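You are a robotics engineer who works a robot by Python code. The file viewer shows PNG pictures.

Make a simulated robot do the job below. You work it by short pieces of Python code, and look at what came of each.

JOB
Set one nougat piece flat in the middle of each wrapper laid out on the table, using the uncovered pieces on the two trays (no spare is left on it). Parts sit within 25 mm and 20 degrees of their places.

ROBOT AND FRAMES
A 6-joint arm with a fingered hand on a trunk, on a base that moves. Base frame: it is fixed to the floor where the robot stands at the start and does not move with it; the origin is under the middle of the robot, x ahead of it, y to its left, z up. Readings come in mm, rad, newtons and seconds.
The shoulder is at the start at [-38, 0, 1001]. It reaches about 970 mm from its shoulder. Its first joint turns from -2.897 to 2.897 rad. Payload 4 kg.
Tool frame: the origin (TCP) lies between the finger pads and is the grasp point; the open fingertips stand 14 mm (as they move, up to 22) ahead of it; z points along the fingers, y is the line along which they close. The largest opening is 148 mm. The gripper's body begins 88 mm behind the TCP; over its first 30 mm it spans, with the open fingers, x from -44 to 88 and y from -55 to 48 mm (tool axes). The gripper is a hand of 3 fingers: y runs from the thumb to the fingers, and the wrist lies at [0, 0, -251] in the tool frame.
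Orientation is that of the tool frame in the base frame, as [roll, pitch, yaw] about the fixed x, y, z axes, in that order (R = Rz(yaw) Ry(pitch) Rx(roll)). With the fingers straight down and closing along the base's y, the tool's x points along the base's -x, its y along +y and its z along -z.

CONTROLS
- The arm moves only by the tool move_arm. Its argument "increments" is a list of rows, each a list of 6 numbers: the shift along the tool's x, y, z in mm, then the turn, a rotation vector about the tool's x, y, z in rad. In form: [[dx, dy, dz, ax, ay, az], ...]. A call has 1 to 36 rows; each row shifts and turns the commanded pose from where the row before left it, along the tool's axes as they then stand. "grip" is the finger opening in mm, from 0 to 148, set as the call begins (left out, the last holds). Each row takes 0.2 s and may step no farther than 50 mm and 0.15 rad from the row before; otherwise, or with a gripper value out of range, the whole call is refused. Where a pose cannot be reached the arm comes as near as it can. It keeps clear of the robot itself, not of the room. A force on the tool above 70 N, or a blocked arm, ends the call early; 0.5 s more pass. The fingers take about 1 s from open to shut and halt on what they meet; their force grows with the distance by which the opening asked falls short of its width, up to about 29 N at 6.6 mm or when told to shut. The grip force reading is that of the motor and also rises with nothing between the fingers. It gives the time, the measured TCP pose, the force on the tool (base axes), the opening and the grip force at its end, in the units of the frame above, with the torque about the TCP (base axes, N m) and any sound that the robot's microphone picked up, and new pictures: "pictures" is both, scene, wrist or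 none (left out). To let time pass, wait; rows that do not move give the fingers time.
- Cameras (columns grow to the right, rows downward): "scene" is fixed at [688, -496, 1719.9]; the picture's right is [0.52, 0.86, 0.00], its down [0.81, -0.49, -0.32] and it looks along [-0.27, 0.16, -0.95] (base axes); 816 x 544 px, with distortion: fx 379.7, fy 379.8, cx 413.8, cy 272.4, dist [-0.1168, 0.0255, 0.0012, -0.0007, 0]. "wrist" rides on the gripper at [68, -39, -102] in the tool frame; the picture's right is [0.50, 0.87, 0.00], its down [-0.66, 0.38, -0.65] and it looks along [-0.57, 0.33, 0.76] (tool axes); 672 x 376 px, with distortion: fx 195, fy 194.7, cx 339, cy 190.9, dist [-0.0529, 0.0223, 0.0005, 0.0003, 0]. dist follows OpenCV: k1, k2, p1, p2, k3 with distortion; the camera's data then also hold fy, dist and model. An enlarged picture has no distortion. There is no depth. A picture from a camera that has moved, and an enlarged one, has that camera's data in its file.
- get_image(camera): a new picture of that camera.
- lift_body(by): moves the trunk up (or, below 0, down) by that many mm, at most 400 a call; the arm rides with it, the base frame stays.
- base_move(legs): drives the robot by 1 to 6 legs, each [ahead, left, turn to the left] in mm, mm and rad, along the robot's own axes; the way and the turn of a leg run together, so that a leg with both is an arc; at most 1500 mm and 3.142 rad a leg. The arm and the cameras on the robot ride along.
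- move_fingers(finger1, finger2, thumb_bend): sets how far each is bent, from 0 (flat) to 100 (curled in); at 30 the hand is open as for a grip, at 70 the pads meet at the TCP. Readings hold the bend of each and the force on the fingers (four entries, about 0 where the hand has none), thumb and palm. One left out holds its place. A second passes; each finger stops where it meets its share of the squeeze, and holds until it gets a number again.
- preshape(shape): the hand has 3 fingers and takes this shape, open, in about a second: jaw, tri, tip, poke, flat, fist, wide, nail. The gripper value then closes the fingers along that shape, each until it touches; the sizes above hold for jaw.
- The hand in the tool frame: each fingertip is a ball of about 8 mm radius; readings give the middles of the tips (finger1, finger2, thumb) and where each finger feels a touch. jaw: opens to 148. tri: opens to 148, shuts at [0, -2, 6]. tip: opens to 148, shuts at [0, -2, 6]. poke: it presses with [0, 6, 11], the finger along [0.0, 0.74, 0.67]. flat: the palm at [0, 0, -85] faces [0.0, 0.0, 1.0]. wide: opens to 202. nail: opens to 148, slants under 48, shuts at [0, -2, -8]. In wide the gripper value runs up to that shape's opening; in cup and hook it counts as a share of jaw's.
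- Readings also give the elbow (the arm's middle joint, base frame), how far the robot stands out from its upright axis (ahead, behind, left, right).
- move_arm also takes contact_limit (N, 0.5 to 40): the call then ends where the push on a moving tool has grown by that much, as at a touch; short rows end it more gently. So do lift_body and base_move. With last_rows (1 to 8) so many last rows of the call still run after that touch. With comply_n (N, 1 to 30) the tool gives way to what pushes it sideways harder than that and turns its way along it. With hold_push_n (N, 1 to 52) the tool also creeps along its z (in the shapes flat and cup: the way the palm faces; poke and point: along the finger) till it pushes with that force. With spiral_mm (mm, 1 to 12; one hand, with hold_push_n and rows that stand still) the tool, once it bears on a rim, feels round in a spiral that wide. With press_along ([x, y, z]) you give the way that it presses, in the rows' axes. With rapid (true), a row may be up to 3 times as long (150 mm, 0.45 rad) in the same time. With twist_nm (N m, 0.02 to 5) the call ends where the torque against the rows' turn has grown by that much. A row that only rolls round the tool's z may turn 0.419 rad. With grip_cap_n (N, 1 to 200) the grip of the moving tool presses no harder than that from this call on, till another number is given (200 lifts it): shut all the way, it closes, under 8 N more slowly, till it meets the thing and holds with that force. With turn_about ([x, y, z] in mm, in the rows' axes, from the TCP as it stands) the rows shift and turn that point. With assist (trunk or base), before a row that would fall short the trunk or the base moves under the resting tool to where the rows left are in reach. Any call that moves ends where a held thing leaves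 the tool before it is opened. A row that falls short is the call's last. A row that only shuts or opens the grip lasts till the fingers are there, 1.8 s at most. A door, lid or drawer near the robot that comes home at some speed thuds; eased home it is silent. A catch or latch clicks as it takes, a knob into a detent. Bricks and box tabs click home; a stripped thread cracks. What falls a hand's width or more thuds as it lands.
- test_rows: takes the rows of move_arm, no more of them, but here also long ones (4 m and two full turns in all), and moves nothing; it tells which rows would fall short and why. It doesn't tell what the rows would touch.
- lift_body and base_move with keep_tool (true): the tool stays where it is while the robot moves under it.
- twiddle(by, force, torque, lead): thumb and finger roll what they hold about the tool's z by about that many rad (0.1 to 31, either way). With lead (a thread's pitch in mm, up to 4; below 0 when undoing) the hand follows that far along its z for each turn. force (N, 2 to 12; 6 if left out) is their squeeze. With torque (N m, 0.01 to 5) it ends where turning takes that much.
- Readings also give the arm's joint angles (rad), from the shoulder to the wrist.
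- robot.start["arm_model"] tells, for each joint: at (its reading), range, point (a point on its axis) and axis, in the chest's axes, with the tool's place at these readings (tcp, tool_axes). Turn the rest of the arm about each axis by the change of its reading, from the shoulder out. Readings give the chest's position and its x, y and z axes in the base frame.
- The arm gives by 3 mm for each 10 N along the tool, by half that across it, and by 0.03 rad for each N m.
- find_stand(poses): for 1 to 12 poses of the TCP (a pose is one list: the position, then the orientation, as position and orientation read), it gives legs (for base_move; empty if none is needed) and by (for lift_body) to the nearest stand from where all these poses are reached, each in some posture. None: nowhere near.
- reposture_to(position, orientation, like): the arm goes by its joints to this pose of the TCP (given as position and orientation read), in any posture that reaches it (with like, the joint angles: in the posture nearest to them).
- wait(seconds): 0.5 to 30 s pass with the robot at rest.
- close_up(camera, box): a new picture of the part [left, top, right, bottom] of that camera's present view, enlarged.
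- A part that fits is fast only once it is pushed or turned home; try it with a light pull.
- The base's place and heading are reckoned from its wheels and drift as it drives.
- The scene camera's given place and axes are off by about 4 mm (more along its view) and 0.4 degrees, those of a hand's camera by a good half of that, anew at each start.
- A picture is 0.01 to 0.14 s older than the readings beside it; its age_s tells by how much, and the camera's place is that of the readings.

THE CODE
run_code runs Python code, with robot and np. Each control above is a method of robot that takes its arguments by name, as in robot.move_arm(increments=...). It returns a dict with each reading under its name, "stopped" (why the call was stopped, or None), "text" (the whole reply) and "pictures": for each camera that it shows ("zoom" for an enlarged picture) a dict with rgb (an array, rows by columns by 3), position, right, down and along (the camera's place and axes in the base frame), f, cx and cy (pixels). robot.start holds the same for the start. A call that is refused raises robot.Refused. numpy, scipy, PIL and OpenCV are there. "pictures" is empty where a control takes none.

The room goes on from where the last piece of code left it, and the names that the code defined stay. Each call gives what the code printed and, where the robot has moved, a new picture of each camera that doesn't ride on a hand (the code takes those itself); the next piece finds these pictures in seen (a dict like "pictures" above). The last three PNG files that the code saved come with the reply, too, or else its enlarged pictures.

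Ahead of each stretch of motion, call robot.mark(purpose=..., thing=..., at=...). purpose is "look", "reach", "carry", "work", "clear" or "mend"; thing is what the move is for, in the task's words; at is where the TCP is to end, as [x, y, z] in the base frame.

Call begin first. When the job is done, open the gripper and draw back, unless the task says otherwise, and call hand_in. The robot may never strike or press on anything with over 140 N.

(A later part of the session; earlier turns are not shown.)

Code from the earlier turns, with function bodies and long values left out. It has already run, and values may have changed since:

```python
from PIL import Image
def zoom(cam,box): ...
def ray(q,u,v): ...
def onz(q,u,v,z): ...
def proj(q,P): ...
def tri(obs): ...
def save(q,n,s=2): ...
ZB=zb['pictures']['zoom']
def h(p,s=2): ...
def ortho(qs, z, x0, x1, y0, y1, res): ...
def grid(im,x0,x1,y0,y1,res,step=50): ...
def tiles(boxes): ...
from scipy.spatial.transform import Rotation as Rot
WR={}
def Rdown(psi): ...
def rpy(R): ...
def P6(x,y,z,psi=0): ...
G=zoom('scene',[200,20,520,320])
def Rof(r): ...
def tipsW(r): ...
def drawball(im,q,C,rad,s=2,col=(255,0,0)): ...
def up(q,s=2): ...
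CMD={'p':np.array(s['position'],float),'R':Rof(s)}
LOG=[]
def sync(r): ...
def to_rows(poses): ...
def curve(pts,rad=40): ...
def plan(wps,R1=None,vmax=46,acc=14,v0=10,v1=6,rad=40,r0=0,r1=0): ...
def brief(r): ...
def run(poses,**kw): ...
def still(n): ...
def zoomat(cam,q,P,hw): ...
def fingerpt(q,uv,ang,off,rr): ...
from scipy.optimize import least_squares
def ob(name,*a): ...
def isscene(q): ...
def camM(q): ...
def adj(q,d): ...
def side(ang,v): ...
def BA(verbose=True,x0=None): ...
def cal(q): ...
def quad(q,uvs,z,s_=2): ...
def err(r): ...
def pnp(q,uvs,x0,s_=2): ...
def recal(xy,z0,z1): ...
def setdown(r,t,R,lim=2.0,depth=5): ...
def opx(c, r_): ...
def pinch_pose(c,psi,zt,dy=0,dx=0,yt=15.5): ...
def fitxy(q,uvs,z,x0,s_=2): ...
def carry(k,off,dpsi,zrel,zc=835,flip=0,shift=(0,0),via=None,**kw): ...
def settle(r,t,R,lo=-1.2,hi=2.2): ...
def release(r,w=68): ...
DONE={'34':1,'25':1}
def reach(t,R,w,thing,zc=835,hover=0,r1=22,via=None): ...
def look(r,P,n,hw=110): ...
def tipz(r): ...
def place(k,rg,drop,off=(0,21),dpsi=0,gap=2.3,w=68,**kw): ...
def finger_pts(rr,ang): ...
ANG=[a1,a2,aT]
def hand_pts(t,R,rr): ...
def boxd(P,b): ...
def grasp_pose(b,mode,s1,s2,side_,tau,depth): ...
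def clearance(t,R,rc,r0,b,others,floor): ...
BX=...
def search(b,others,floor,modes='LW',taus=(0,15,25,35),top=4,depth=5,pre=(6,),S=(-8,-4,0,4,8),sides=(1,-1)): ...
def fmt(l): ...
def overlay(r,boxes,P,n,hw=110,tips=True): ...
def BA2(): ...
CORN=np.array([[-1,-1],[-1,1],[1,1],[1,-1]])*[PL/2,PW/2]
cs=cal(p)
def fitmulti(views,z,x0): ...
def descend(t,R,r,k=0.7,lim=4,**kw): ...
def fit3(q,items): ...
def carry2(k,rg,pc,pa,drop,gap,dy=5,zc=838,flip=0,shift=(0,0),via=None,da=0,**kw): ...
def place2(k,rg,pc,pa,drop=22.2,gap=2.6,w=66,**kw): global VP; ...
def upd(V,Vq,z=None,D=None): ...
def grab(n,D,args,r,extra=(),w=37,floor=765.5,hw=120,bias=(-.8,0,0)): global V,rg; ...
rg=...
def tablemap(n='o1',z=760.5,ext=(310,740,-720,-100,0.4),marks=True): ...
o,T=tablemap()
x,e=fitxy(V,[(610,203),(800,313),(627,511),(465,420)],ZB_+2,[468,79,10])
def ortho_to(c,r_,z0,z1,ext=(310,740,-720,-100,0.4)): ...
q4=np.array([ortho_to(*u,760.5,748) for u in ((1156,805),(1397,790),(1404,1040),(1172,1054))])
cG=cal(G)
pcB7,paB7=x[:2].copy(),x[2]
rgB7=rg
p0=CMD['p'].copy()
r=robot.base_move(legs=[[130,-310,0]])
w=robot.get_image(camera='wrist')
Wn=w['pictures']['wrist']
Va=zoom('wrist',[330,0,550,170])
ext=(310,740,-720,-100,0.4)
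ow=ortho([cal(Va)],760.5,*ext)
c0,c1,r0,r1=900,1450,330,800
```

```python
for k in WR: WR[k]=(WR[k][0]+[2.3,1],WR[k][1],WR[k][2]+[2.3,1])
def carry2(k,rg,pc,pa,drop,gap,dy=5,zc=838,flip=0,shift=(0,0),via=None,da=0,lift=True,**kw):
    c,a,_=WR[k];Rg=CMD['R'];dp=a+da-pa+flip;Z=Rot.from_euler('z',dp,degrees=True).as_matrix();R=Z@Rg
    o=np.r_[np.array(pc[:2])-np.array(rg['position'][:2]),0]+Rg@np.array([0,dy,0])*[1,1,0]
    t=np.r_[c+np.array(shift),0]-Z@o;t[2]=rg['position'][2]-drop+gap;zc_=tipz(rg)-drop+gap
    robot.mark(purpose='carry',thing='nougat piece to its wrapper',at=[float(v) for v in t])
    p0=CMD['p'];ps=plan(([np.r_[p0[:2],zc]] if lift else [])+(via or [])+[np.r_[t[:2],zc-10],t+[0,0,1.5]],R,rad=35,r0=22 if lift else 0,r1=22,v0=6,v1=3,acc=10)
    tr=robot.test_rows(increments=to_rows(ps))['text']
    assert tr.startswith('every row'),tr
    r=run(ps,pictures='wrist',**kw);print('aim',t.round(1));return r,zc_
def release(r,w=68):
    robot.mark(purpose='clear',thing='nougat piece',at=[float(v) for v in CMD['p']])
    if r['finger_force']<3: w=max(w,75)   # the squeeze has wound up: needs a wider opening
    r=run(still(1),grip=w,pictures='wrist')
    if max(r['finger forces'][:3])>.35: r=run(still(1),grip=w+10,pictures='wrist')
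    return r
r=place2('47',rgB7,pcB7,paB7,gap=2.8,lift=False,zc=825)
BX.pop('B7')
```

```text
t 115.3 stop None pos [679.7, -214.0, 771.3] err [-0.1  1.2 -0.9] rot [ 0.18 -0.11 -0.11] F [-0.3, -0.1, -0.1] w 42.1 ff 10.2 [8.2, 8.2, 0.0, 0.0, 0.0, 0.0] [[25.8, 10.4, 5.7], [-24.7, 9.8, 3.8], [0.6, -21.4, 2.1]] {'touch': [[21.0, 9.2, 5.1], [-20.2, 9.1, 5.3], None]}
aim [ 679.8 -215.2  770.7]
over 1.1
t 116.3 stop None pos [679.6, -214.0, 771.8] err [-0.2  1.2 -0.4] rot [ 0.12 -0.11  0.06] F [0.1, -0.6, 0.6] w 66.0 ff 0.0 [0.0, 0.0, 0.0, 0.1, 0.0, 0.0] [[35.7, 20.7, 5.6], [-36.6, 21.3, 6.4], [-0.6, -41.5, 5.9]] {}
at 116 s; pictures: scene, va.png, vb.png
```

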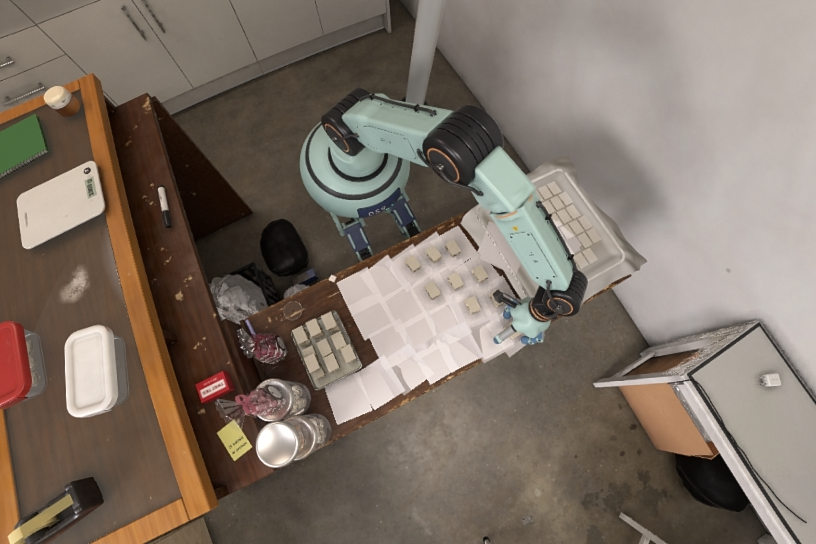

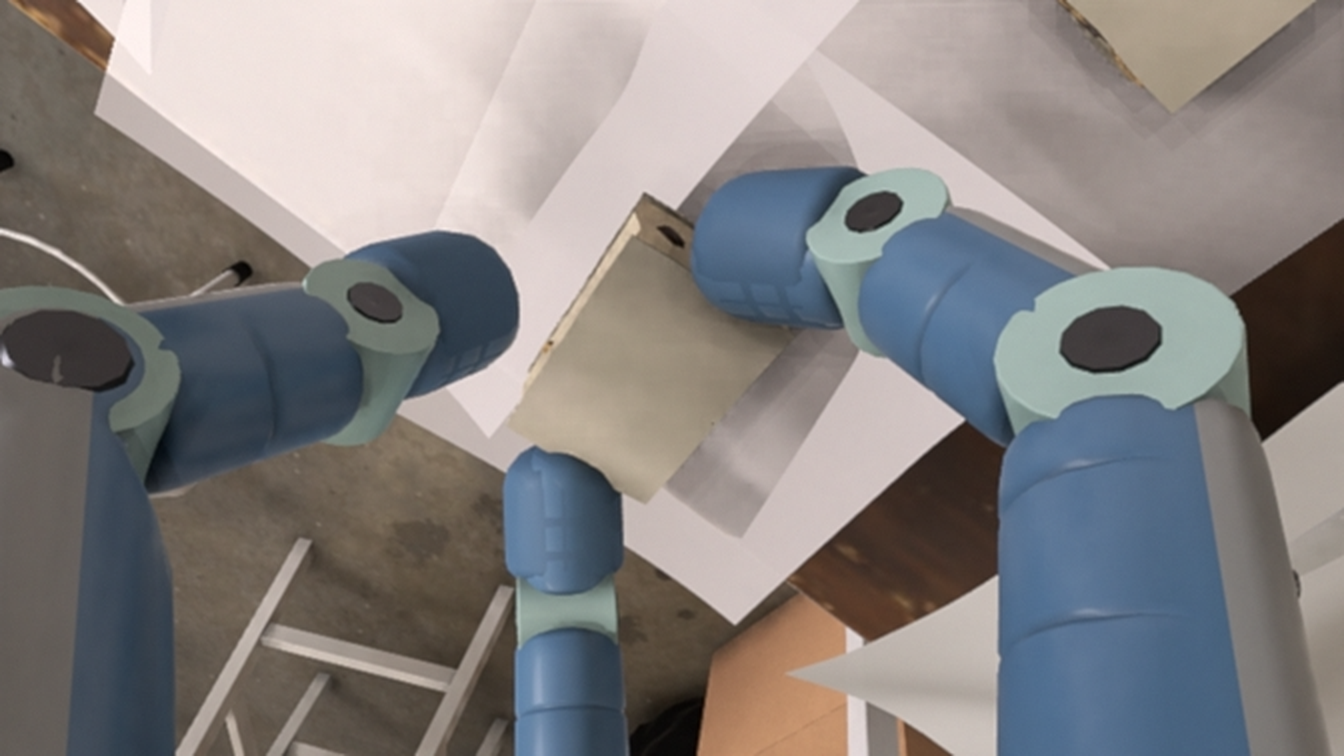

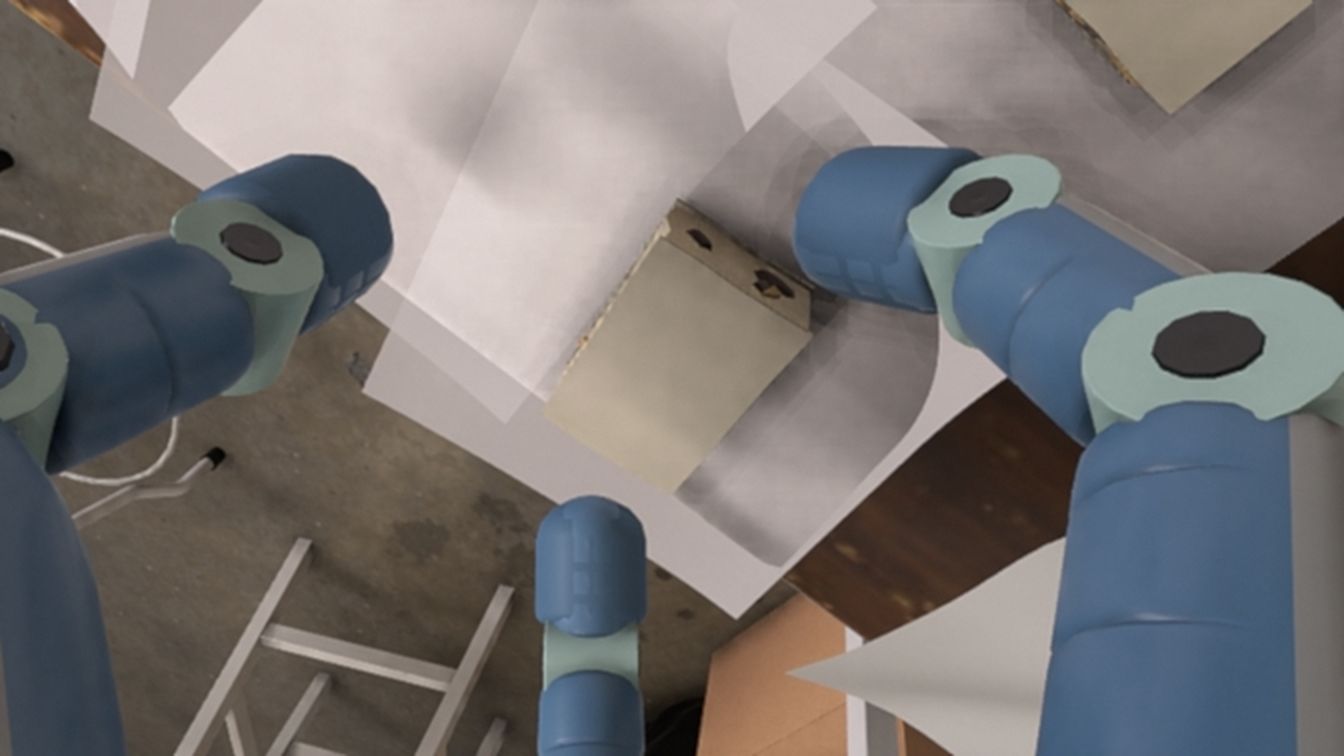

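```python
ZBq={'C1t':([(718,133),(839,79),(906,244),(790,299)],779),'B1t':([(533,212),(655,156),(724,322),(604,381)],779),'A1t':([(369,306),(490,245),(563,412),(440,471)],779),
'At':([(508,636),(630,575),(703,752),(582,811)],779),'C2':([(833,364),(950,306),(1023,471),(904,531)],762.3),'C3':([(943,518),(1062,460),(1137,627),(1022,686)],762.3),
'B2':([(659,454),(776,394),(853,556),(736,618)],762.3),'B3':([(739,628),(860,569),(931,741),(812,803)],762.3),'A2':([(491,537),(611,482),None,None],762.3),'A3':([None,None,(759,832),(644,891)],762.3)}
SX={}
for n,(uv,z) in ZBq.items():
    P=np.mean([onz(cal(ZB),*h(u),z) for u in uv if u],0)
    b,e=fitmulti([(ZB,uv,1)],z,[P[0],P[1],-3]);SX[n]=(b[0]+2.5,b[1]+1,b[2],z);print(n,np.round(SX[n],1),e)
J=zoom('scene',[195,300,345,480]);save(J,'j')
cJ=cal(J)
extS=(320,700,-860,-540,0.33)
oj=ortho([cJ],744,*extS);Image.fromarray(grid(oj,*extS,step=20)).save('o1.png')
```

```text
C1t [ 422.9 -595.3   -5.   779. ] 0.6
B1t [ 417.8 -636.9   -4.3  779. ] 0.8
A1t [ 417.4 -675.4   -3.2  779. ] 0.7
At [ 495.6 -680.3   -3.8  779. ] 0.6
C2 [ 475.5 -598.4   -4.1  762.3] 0.3
C3 [ 517.2 -592.6   -3.5  762.3] 0.6
B2 [ 473.1 -638.6   -2.2  762.3] 0.3
B3 [ 515.5 -640.9   -4.3  762.3] 0.6
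A2 [ 470.9 -678.7   -5.7  762.3] 0.2
A3 [ 513.8 -680.1   -3.7  762.3] 0.8
at 116 s; pictures: j.png, o1.png
```

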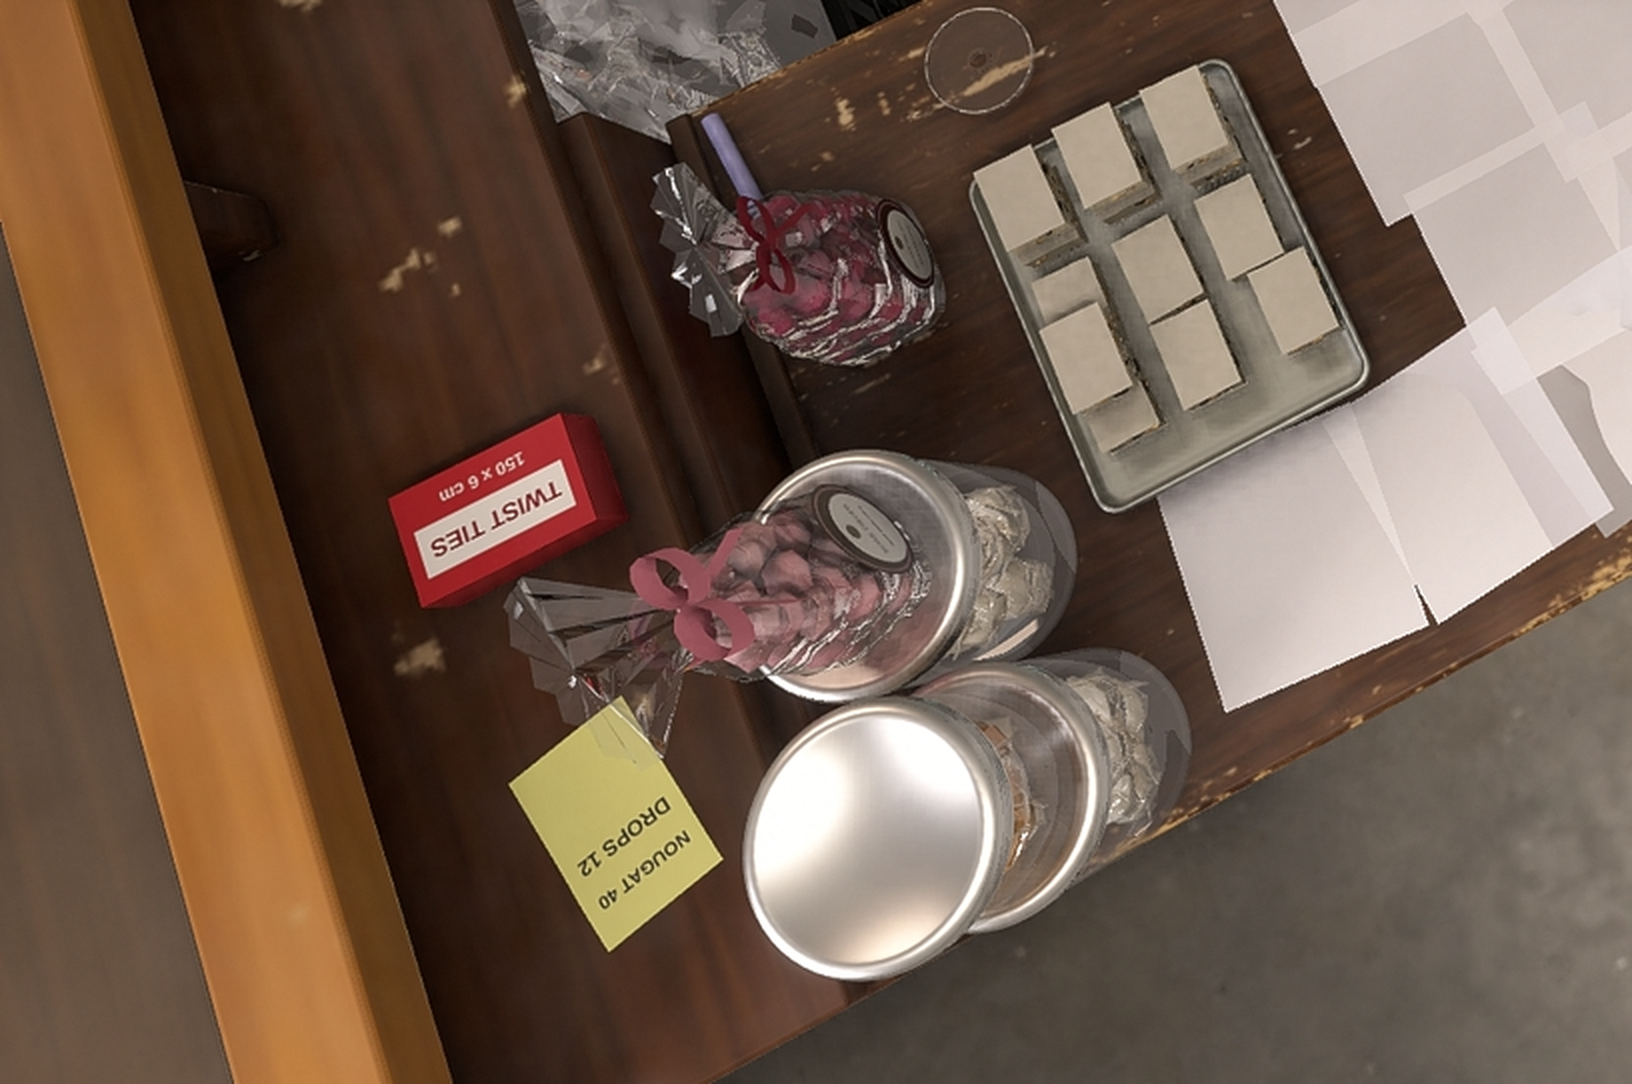

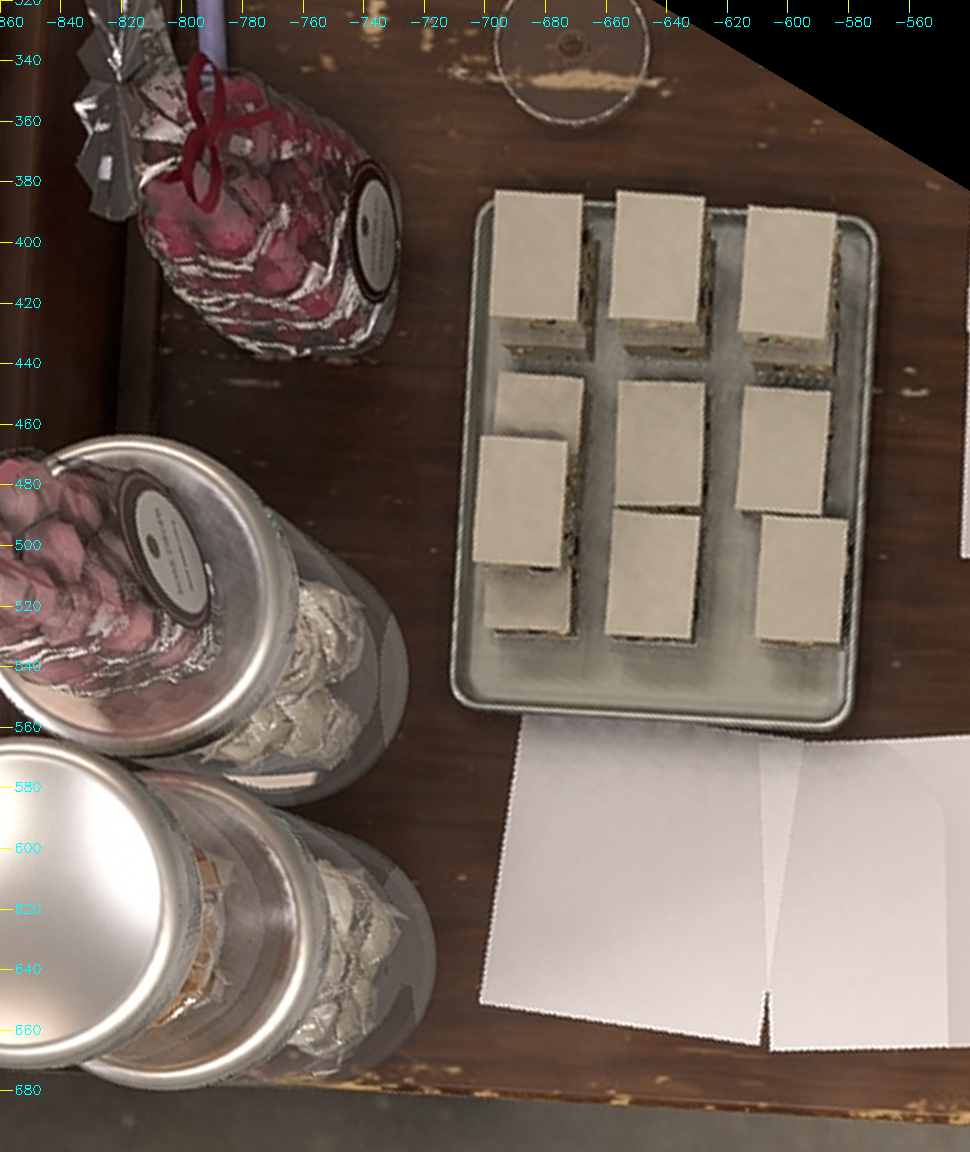

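```python
for n,b in (('C1',(424,-596,-4,762.3)),('B1',(418,-638,-4,762.3)),('A1',(418,-678,-3,762.3))): SX[n]=b
t,R,rc,psi=grasp_pose(SX['C1t'],'L',0,0,1,22,5.5)
r=reach(t,R,60,'nougat piece on the small tray',hover=26,r1=10,zc=838)
Wn=r['pictures']['wrist'];save(Wn,'w')
V=overlay(r,[SX['C1t']]+list(SX.values()),np.r_[450,-615,770],'va',150);VS1=V
VS2=zoomat('wrist',Wn,[500,-590,760],75);save(VS2,'vb')
```

```text
t 119.9 stop None pos [422.1, -607.5, 810.3] err [ 0.2 -0.5 -0.4] rot [ 0.43  0.08 -0.02] F [0.0, 0.2, -0.1] w 59.1 ff 0.1 [0.0, 0.0, 0.0, 0.0, 0.0, 0.0] [[32.9, 18.6, 5.5], [-32.1, 19.6, 5.2], [0.7, -37.5, 6.2]] {}
aim [ 421.9 -607.   784.7]
at 120 s; pictures: scene, w.png, va.png, vb.png
```

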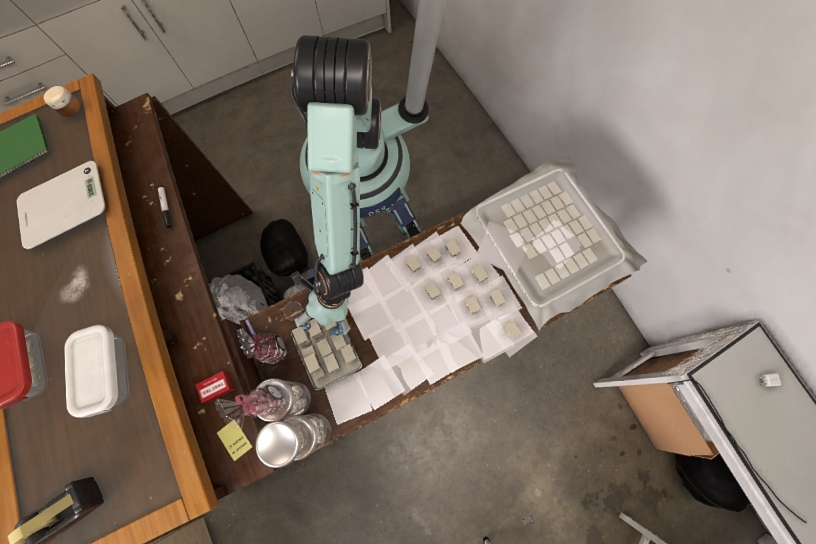

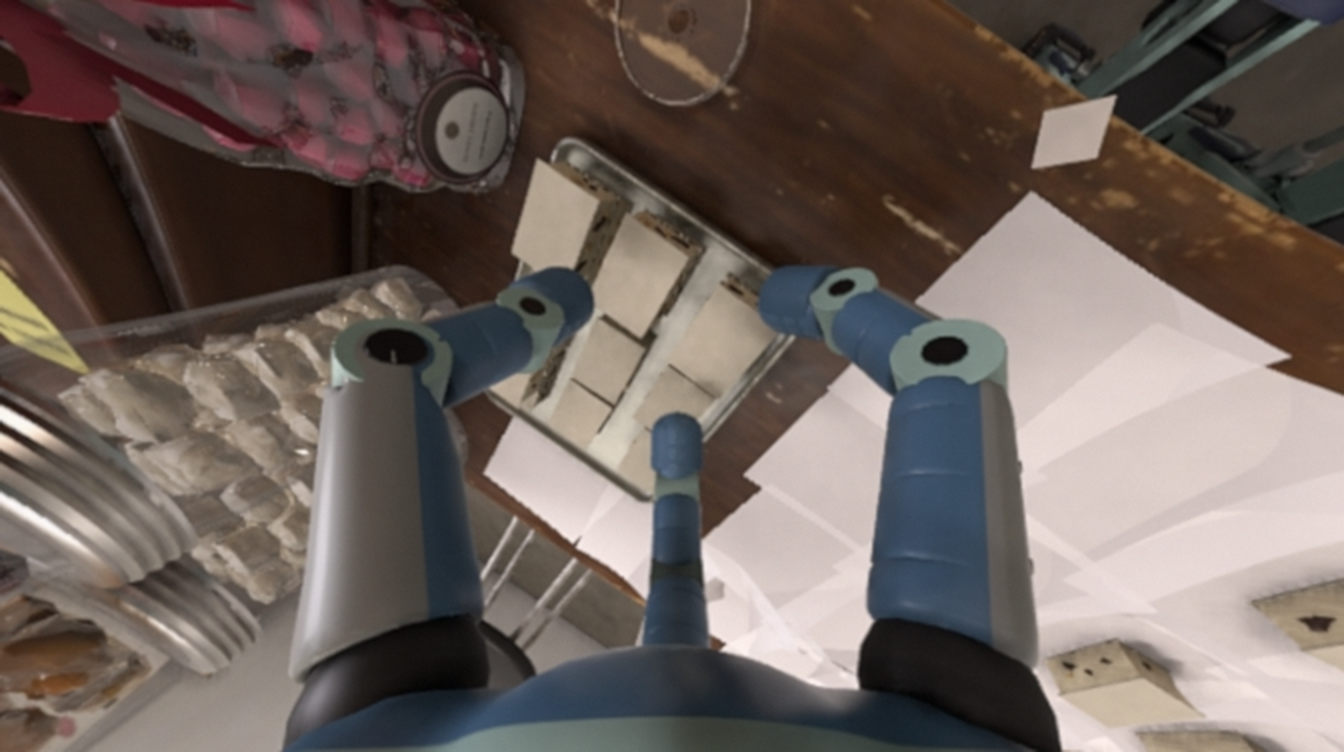

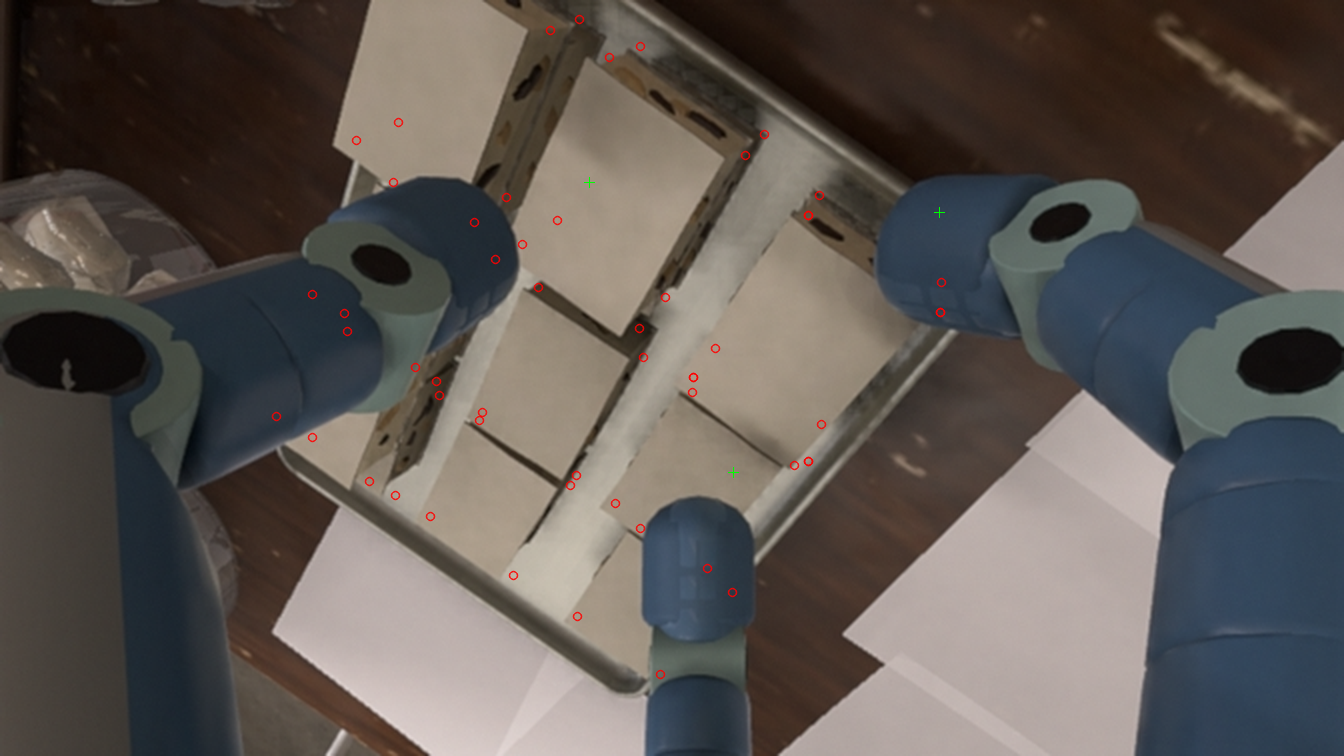

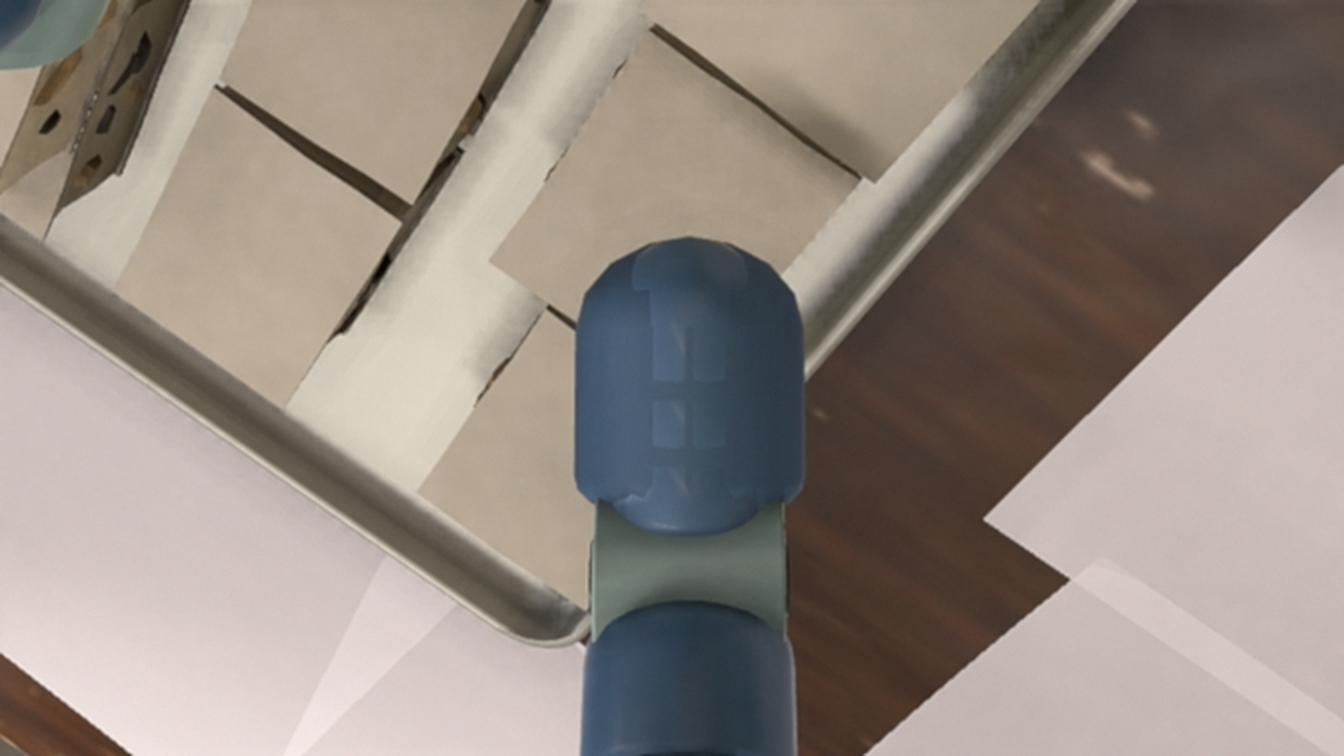

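```python
VS3=zoom('wrist',[240,55,420,175]);save(VS3,'vb')
```

```text
at 120 s; pictures: vb.png
```

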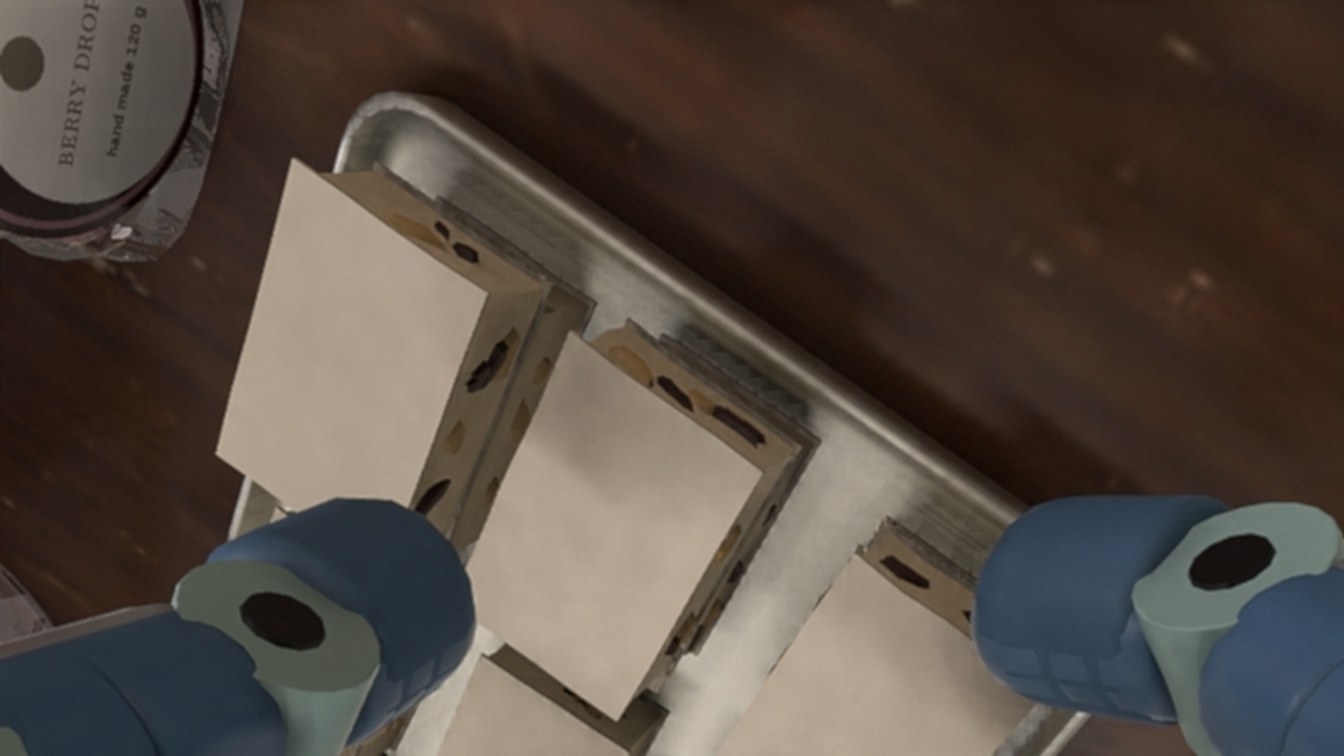

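```python
OW=[('A1t',VS3,[(293,158),(487,293),None,(216,454)]),('B1t',VS3,[(571,329),(764,472),(616,721),None]),('C1t',VS3,[(856,552),None,None,None]),('B2',VS3,[(483,656),None,None,None]),
('C1t',VS1,[(792,213),None,(791,469),None]),('B2',VS1,[(525,289),(631,359),(559,483),None]),('C2',VS2,[(651,30),(860,179),None,(490,261)]),('C3',VS2,[(546,308),None,None,(417,493)]),('B3',VS2,[(216,87),(402,221),(285,410),(114,294)])]
names=list(ZBq)
def cornersW(b):
    a=np.radians(b[2]);M=np.array([[np.cos(a),-np.sin(a)],[np.sin(a),np.cos(a)]]);return np.c_[np.array(b[:2])+CORN@M.T,np.full(4,b[3])]
cZB=cal(ZB)
def f(x):
    e=[];B={n:(*x[4+3*i:7+3*i],x[3] if n[-1]=='t' else x[2]) for i,n in enumerate(names)}
    for n,(uv,_) in ZBq.items():
        for P,u in zip(cornersW(B[n]),uv):
            if u: e.append((proj(cZB,P-[x[0],x[1],0])-h(u))*960/ZB['f'])
    for n,q,uv in OW:
        c=cal(q)
        for P,u in zip(cornersW(B[n]),uv):
            if u: e.append((proj(c,P)-h(u))*np.linalg.norm(P-c['position'])/q['f'])
    return np.concatenate(e)
so=least_squares(f,np.r_[2,0,762,779,np.concatenate([SX[n][:3] for n in names])],loss='soft_l1',f_scale=.4);xx=so.x
print(xx[:4].round(1),abs(so.fun).max().round(1),so.fun.std().round(2))
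SOFF=np.r_[xx[:2],0]
for i,n in enumerate(names): SX[n]=tuple(float(v) for v in np.round([*xx[4+3*i:7+3*i],xx[3] if n[-1]=='t' else xx[2]],1));print(n,SX[n])
for z in (748,751,754,757):
    print(z,'near scene',[(onz(cZB,*h(u),z)+SOFF)[:2].round(1) for u in ((690,155),(520,238))],'wrist',[onz(cal(VS3),*h(u),z)[:2].round(1) for u in ((850,381),(560,180))])
    print(z,'far scene',[(onz(cZB,*h(u),z)+SOFF)[:2].round(1) for u in ((1100,803),(800,958))],'wrist',[onz(cal(VS2),*h(u),z)[:2].round(1) for u in ((400,563),(20,299))])
print('right outer',[(onz(cZB,*h(u),753)+SOFF)[:2].round(1) for u in ((925,100),(1195,680))],'left outer',[(onz(cZB,*h(u),753)+SOFF)[:2].round(1) for u in ((365,370),(620,990))])
```

```text
[  1.2  -1.3 766.5 784.2] 1.2 0.33
C1t (422.9, -597.3, -5.4, 784.2)
B1t (418.1, -638.6, -4.4, 784.2)
A1t (417.7, -676.6, -3.0, 784.2)
At (495.3, -681.6, -3.9, 784.2)
C2 (475.2, -600.4, -4.1, 766.5)
C3 (516.6, -594.6, -3.7, 766.5)
B2 (472.9, -640.1, -2.6, 766.5)
B3 (515.1, -642.6, -4.3, 766.5)
A2 (470.8, -680.3, -5.8, 766.5)
A3 (513.3, -681.2, -4.9, 766.5)
748 near scene [array([ 391.7, -620.9]), array([ 389. , -661.7])] wrist [array([ 394.3, -624.6]), array([ 391.6, -673.4])]
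748 far scene [array([ 562.5, -608. ]), array([ 558. , -677.2])] wrist [array([ 573.1, -607.7]), array([ 568.9, -678.4])]
751 near scene [array([ 392.6, -620.6]), array([ 390. , -661.2])] wrist [array([ 393.6, -624.2]), array([ 391. , -672.1])]
751 far scene [array([ 562.9, -607.7]), array([ 558.4, -676.7])] wrist [array([ 569.3, -607.5]), array([ 565.2, -677. ])]
754 near scene [array([ 393.5, -620.2]), array([ 390.9, -660.7])] wrist [array([ 392.9, -623.7]), array([ 390.4, -670.8])]
754 far scene [array([ 563.3, -607.3]), array([ 558.8, -676.1])] wrist [array([ 565.5, -607.4]), array([ 561.4, -675.6])]
757 near scene [array([ 394.5, -619.8]), array([ 391.8, -660.2])] wrist [array([ 392.3, -623.3]), array([ 389.7, -669.5])]
757 far scene [array([ 563.8, -607. ]), array([ 559.3, -675.6])] wrist [array([ 561.7, -607.3]), array([ 557.7, -674.3])]
right outer [array([ 409.1, -569.8]), array([ 551.1, -578.1])] left outer [array([ 399.4, -702.6]), array([ 545.1, -711.6])]
at 120 s; pictures: none, as the robot has not moved
```

```python
SX['C1']=(424,-597,-4,766.5);SX['B1']=(418.5,-638,-4,766.5);SX['A1']=(418.5,-676,-3,766.5)
rimS=[(393.5,-636,-3.3,755,4,134),(560,-644,-3.5,755,4,134),(480,-576,-3.4,755,168,4),(472,-705,-3.5,755,168,4)]
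r=grab('C1t',SX,('L',0,0,1,22,5.5),r,rimS,w=34,floor=749,bias=(0,0,0),hw=130)
```

```text
[ 421.8 -609.   789.9] 30.2 -5.4 clear 3.9
t 121.2 stop None pos [422.5, -609.6, 789.6] err [ 0.9 -0.9 -0.6] rot [ 0.17 -0.3  -0.19] F [0.3, 0.3, 0.3] w 59.1 ff 0.0 [0.1, 0.0, 0.0, 0.0, 0.1, 0.1] [[32.9, 18.6, 5.5], [-32.1, 19.6, 5.2], [0.7, -37.5, 6.2]] {}
off aim [ 0.7 -0.6 -0.3]
t 126.3 stop None pos [422.5, -609.7, 789.8] err [ 0.9 -1.  -0.4] rot [ 0.17 -0.3  -0.19] F [-0.4, 0.2, 0.3] w 42.0 ff 10.1 [7.2, 7.2, 0.0, 0.0, 0.0, 0.0] [[25.7, 9.7, 4.1], [-26.1, 10.3, 5.0], [0.6, -19.8, 2.0]] {'touch': [[19.1, 9.9, 4.5], [-19.9, 11.0, 4.6], None]}
at 126 s; pictures: scene, va.png, vb.png
```

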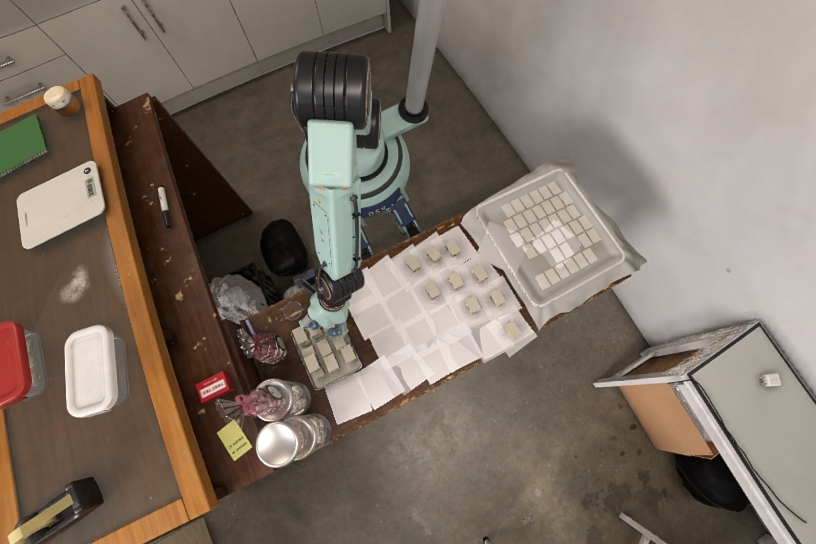

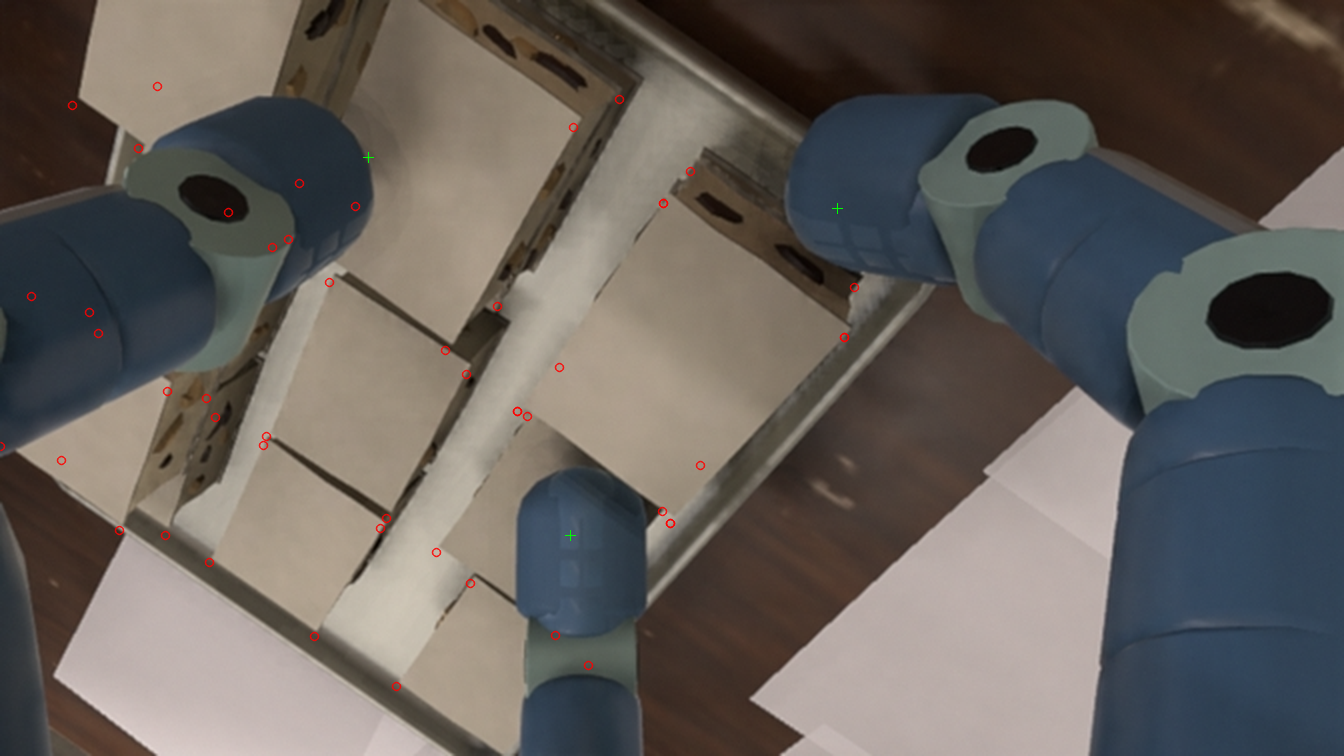

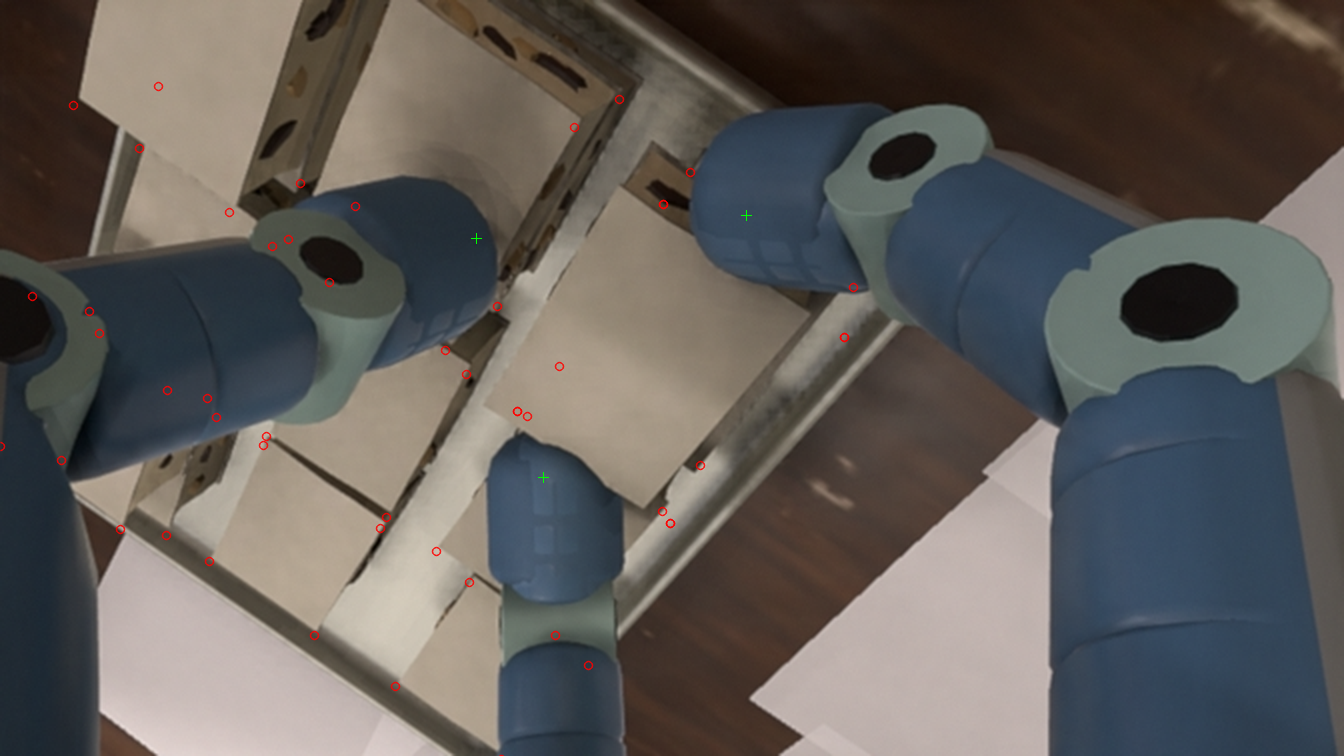

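```python
xh,e=fitxy(V,[(621,184),(810,314),(645,507),(483,406)],786.5,[423,-603,-5]);print(xh,e)
SX.pop('C1t')
CYL=[(543,-771,47,1010),(637,-763,47,1000),(406,-761,36,905)]
BODY=np.array([[0,0,-110,62],[0,0,-160,50],[0,0,-210,62],[0,0,-260,62],[72,-42,-112,27],[45,-26,-118,18]]+[[48*np.cos(a),48*np.sin(a),-80,13] for a in ANG],float)
def cyl_clear(t,R,rr):
    P,Rd=hand_pts(t,R,rr);P=np.vstack([P,t+BODY[:,:3]@R.T]);Rd=np.r_[Rd,BODY[:,3]];m=1e9
    for x_,y_,rad,zt in CYL:
        q=np.c_[np.hypot(P[:,0]-x_,P[:,1]-y_)-rad,P[:,2]-zt]
        m=min(m,(np.linalg.norm(np.maximum(q,0),axis=1)+np.minimum(q.max(1),0)-Rd).min())
    return m
def search2(n,D,depth=4,pre=4,top=3,taus=(0,22),modes='LW'):
    out=[];b=D[n];others=[v for k,v in D.items() if k!=n and v[3]>b[3]-25]+rimS
    for mode in modes:
        S=(-10,-6,0,6,10) if mode=='L' else (-15,-10,-5,0,5,10,15)
        for s1 in S:
            for s2 in S:
                if abs(s1-s2)>(16 if mode=='L' else 10) or abs(s1+s2)>20: continue
                for sd in (1,-1):
                    for tau in taus:
                        t,R,rc,psi=grasp_pose(b,mode,s1,s2,sd,tau,depth)
                        cc=cyl_clear(t,R,rc+pre)
                        if cc<8: continue
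                        c=clearance(t,R,rc,rc+pre,b,others,746)
                        out.append((round(float(min(c,3)-.1*abs(s1+s2)/2-.04*abs(s1-s2)-.01*tau),2),round(float(c),1),mode,s1,s2,sd,tau,round(psi),round(cc)))
    out.sort(reverse=True);return out[:top]
D=dict(SX)
for n in ('B1t','A1t','At'): print(n,search2(n,D,depth=5,pre=5));D.pop(n)
while D:
    res={n:search2(n,D,top=2) for n in D};n=max(res,key=lambda k:res[k][0][0] if res[k] else -99)
    print(n,res[n],{k:v[0][1] for k,v in res.items() if v and k!=n});D.pop(n)
```

```text
[ 422.2 -602.2   -3.3] 0.9
B1t [(3.0, 5.2, 'L', 0, 0, -1, 0, -184, 40), (2.78, 4.5, 'L', 0, 0, 1, 22, -4, 25), (2.52, 5.2, 'L', 6, -6, -1, 0, -197, 40)]
A1t [(2.4, 5.2, 'L', 6, 6, -1, 0, -183, 8), (2.04, 5.2, 'L', 10, 6, -1, 0, -187, 10), (2.04, 5.2, 'L', 6, 10, -1, 0, -179, 10)]
At [(2.46, 5.2, 'L', 0, 6, -1, 0, -177, 9), (2.4, 5.2, 'L', 6, 6, -1, 0, -184, 11), (2.3, 4.3, 'L', 6, -6, 1, 22, -17, 15)]
C3 [(-1.83, -1.4, 'W', -5, 5, 1, 0, 72, 18), (-2.28, -1.4, 'W', 0, 10, 1, 0, 72, 18)] {'C2': -7.2, 'B2': -8.4, 'B3': -8.3, 'A2': -9.7, 'A3': -8.4, 'C1': -3.8, 'B1': -4.0, 'A1': -6.9}
B1 [(-5.07, -4.0, 'L', -6, 10, 1, 22, 13, 32), (-5.86, -4.7, 'L', 0, 10, 1, 22, 7, 33)] {'C2': -5.5, 'B2': -8.4, 'B3': -8.3, 'A2': -9.7, 'A3': -8.4, 'C1': -3.8, 'A1': -6.9}
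C1 [(0.0, 0.0, 'W', 0, 0, -1, 0, -94, 67), (-0.4, 0.0, 'W', 5, -5, -1, 0, -80, 64)] {'C2': -5.5, 'B2': -8.6, 'B3': -8.3, 'A2': -9.7, 'A3': -8.4, 'A1': -6.8}
C2 [(3.0, 11.6, 'L', 0, 0, -1, 0, -184, 88), (2.78, 5.5, 'L', 0, 0, 1, 22, -4, 82)] {'B2': -8.6, 'B3': -8.3, 'A2': -9.7, 'A3': -8.4, 'A1': -6.8}
B2 [(-6.86, -6.5, 'W', 5, -5, -1, 0, -79, 33), (-7.08, -6.2, 'W', 10, 0, -1, 0, -79, 35)] {'B3': -8.3, 'A2': -9.7, 'A3': -8.4, 'A1': -6.8}
B3 [(3.0, 7.4, 'L', 0, 0, -1, 0, -184, 37), (2.78, 5.5, 'L', 0, 0, 1, 22, -4, 27)] {'A2': -8.2, 'A3': -8.4, 'A1': -6.8}
A1 [(-7.68, -6.8, 'L', 10, 0, -1, 0, -194, 8), (-7.79, -7.2, 'L', 6, 6, -1, 0, -183, 9)] {'A2': -8.2, 'A3': -8.4}
A2 [(-9.17, -8.2, 'L', -6, -10, -1, 0, -190, 9), (-9.21, -8.2, 'L', -10, -10, -1, 0, -186, 9)] {'A3': -8.4}
A3 [(2.0, 7.1, 'L', 10, 10, -1, 0, -185, 9), (1.94, 5.7, 'L', 10, -6, 1, 22, -22, 8)] {}
at 126 s; pictures: none, as the robot has not moved
```

```python
CYL=[(542,-771.5,46,882),(545,-775,36,1005),(637,-764,46,1000),(405,-762,35,835),(405,-762,33,905)]
BODY=np.array([[0,0,-112,52],[0,0,-160,45],[0,0,-205,58],[0,0,-255,66],[72,-42,-112,27],[45,-26,-118,18]]+[[48*np.cos(a),48*np.sin(a),-80,13] for a in ANG],float)
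r=place2('46',rg,xh[:2],xh[2],drop=22.6,gap=2.8,zc=830)
if '46' in DONE:
    t,R,rc,psi=grasp_pose(SX['B1t'],'L',0,0,1,22,5.5);print(cyl_clear(t,R,42))
    r=reach(t,R,60,'nougat piece on the small tray',hover=19,r1=10,zc=832)
    V=overlay(r,[SX['B1t']]+list(SX.values()),np.r_[440,-635,775],'va',140)
```

```text
t 129.8 stop None pos [666.6, -270.9, 770.9] err [ 2.3  1.7 -0.6] rot [0.22 0.27 0.05] F [-0.5, 0.2, -0.6] w 42.0 ff 9.9 [7.0, 7.2, 0.0, 0.0, 0.0, 0.0] [[25.7, 9.7, 4.1], [-26.1, 10.3, 5.0], [0.6, -19.8, 2.0]] {'touch': [[19.6, 9.5, 3.9], [-20.5, 11.2, 5.0], None]}
aim [ 664.3 -272.6  770. ]
over 0.9
t 130.9 stop None pos [665.3, -271.7, 771.8] err [1.  0.9 0.3] rot [0.21 0.15 0.17] F [-0.4, 0.1, 0.1] w 66.2 ff 0.0 [0.0, 0.1, 0.0, 0.0, 0.0, 0.0] [[36.4, 20.7, 6.4], [-36.1, 21.1, 5.6], [0.1, -40.1, 6.6]] {}
23.663522678566324
t 134.4 stop None pos [415.1, -649.9, 809.8] err [-2.1  0.4  0.9] rot [-0.07  0.24 -0.05] F [0.5, 0.1, 0.1] w 60.2 ff 0.0 [0.1, 0.0, 0.0, 0.0, 0.1, 0.0] [[32.3, 18.9, 6.4], [-33.8, 19.0, 6.0], [0.6, -37.5, 7.1]] {}
aim [ 417.2 -650.3  789.9]
at 134 s; pictures: scene, vb.png, va.png
```

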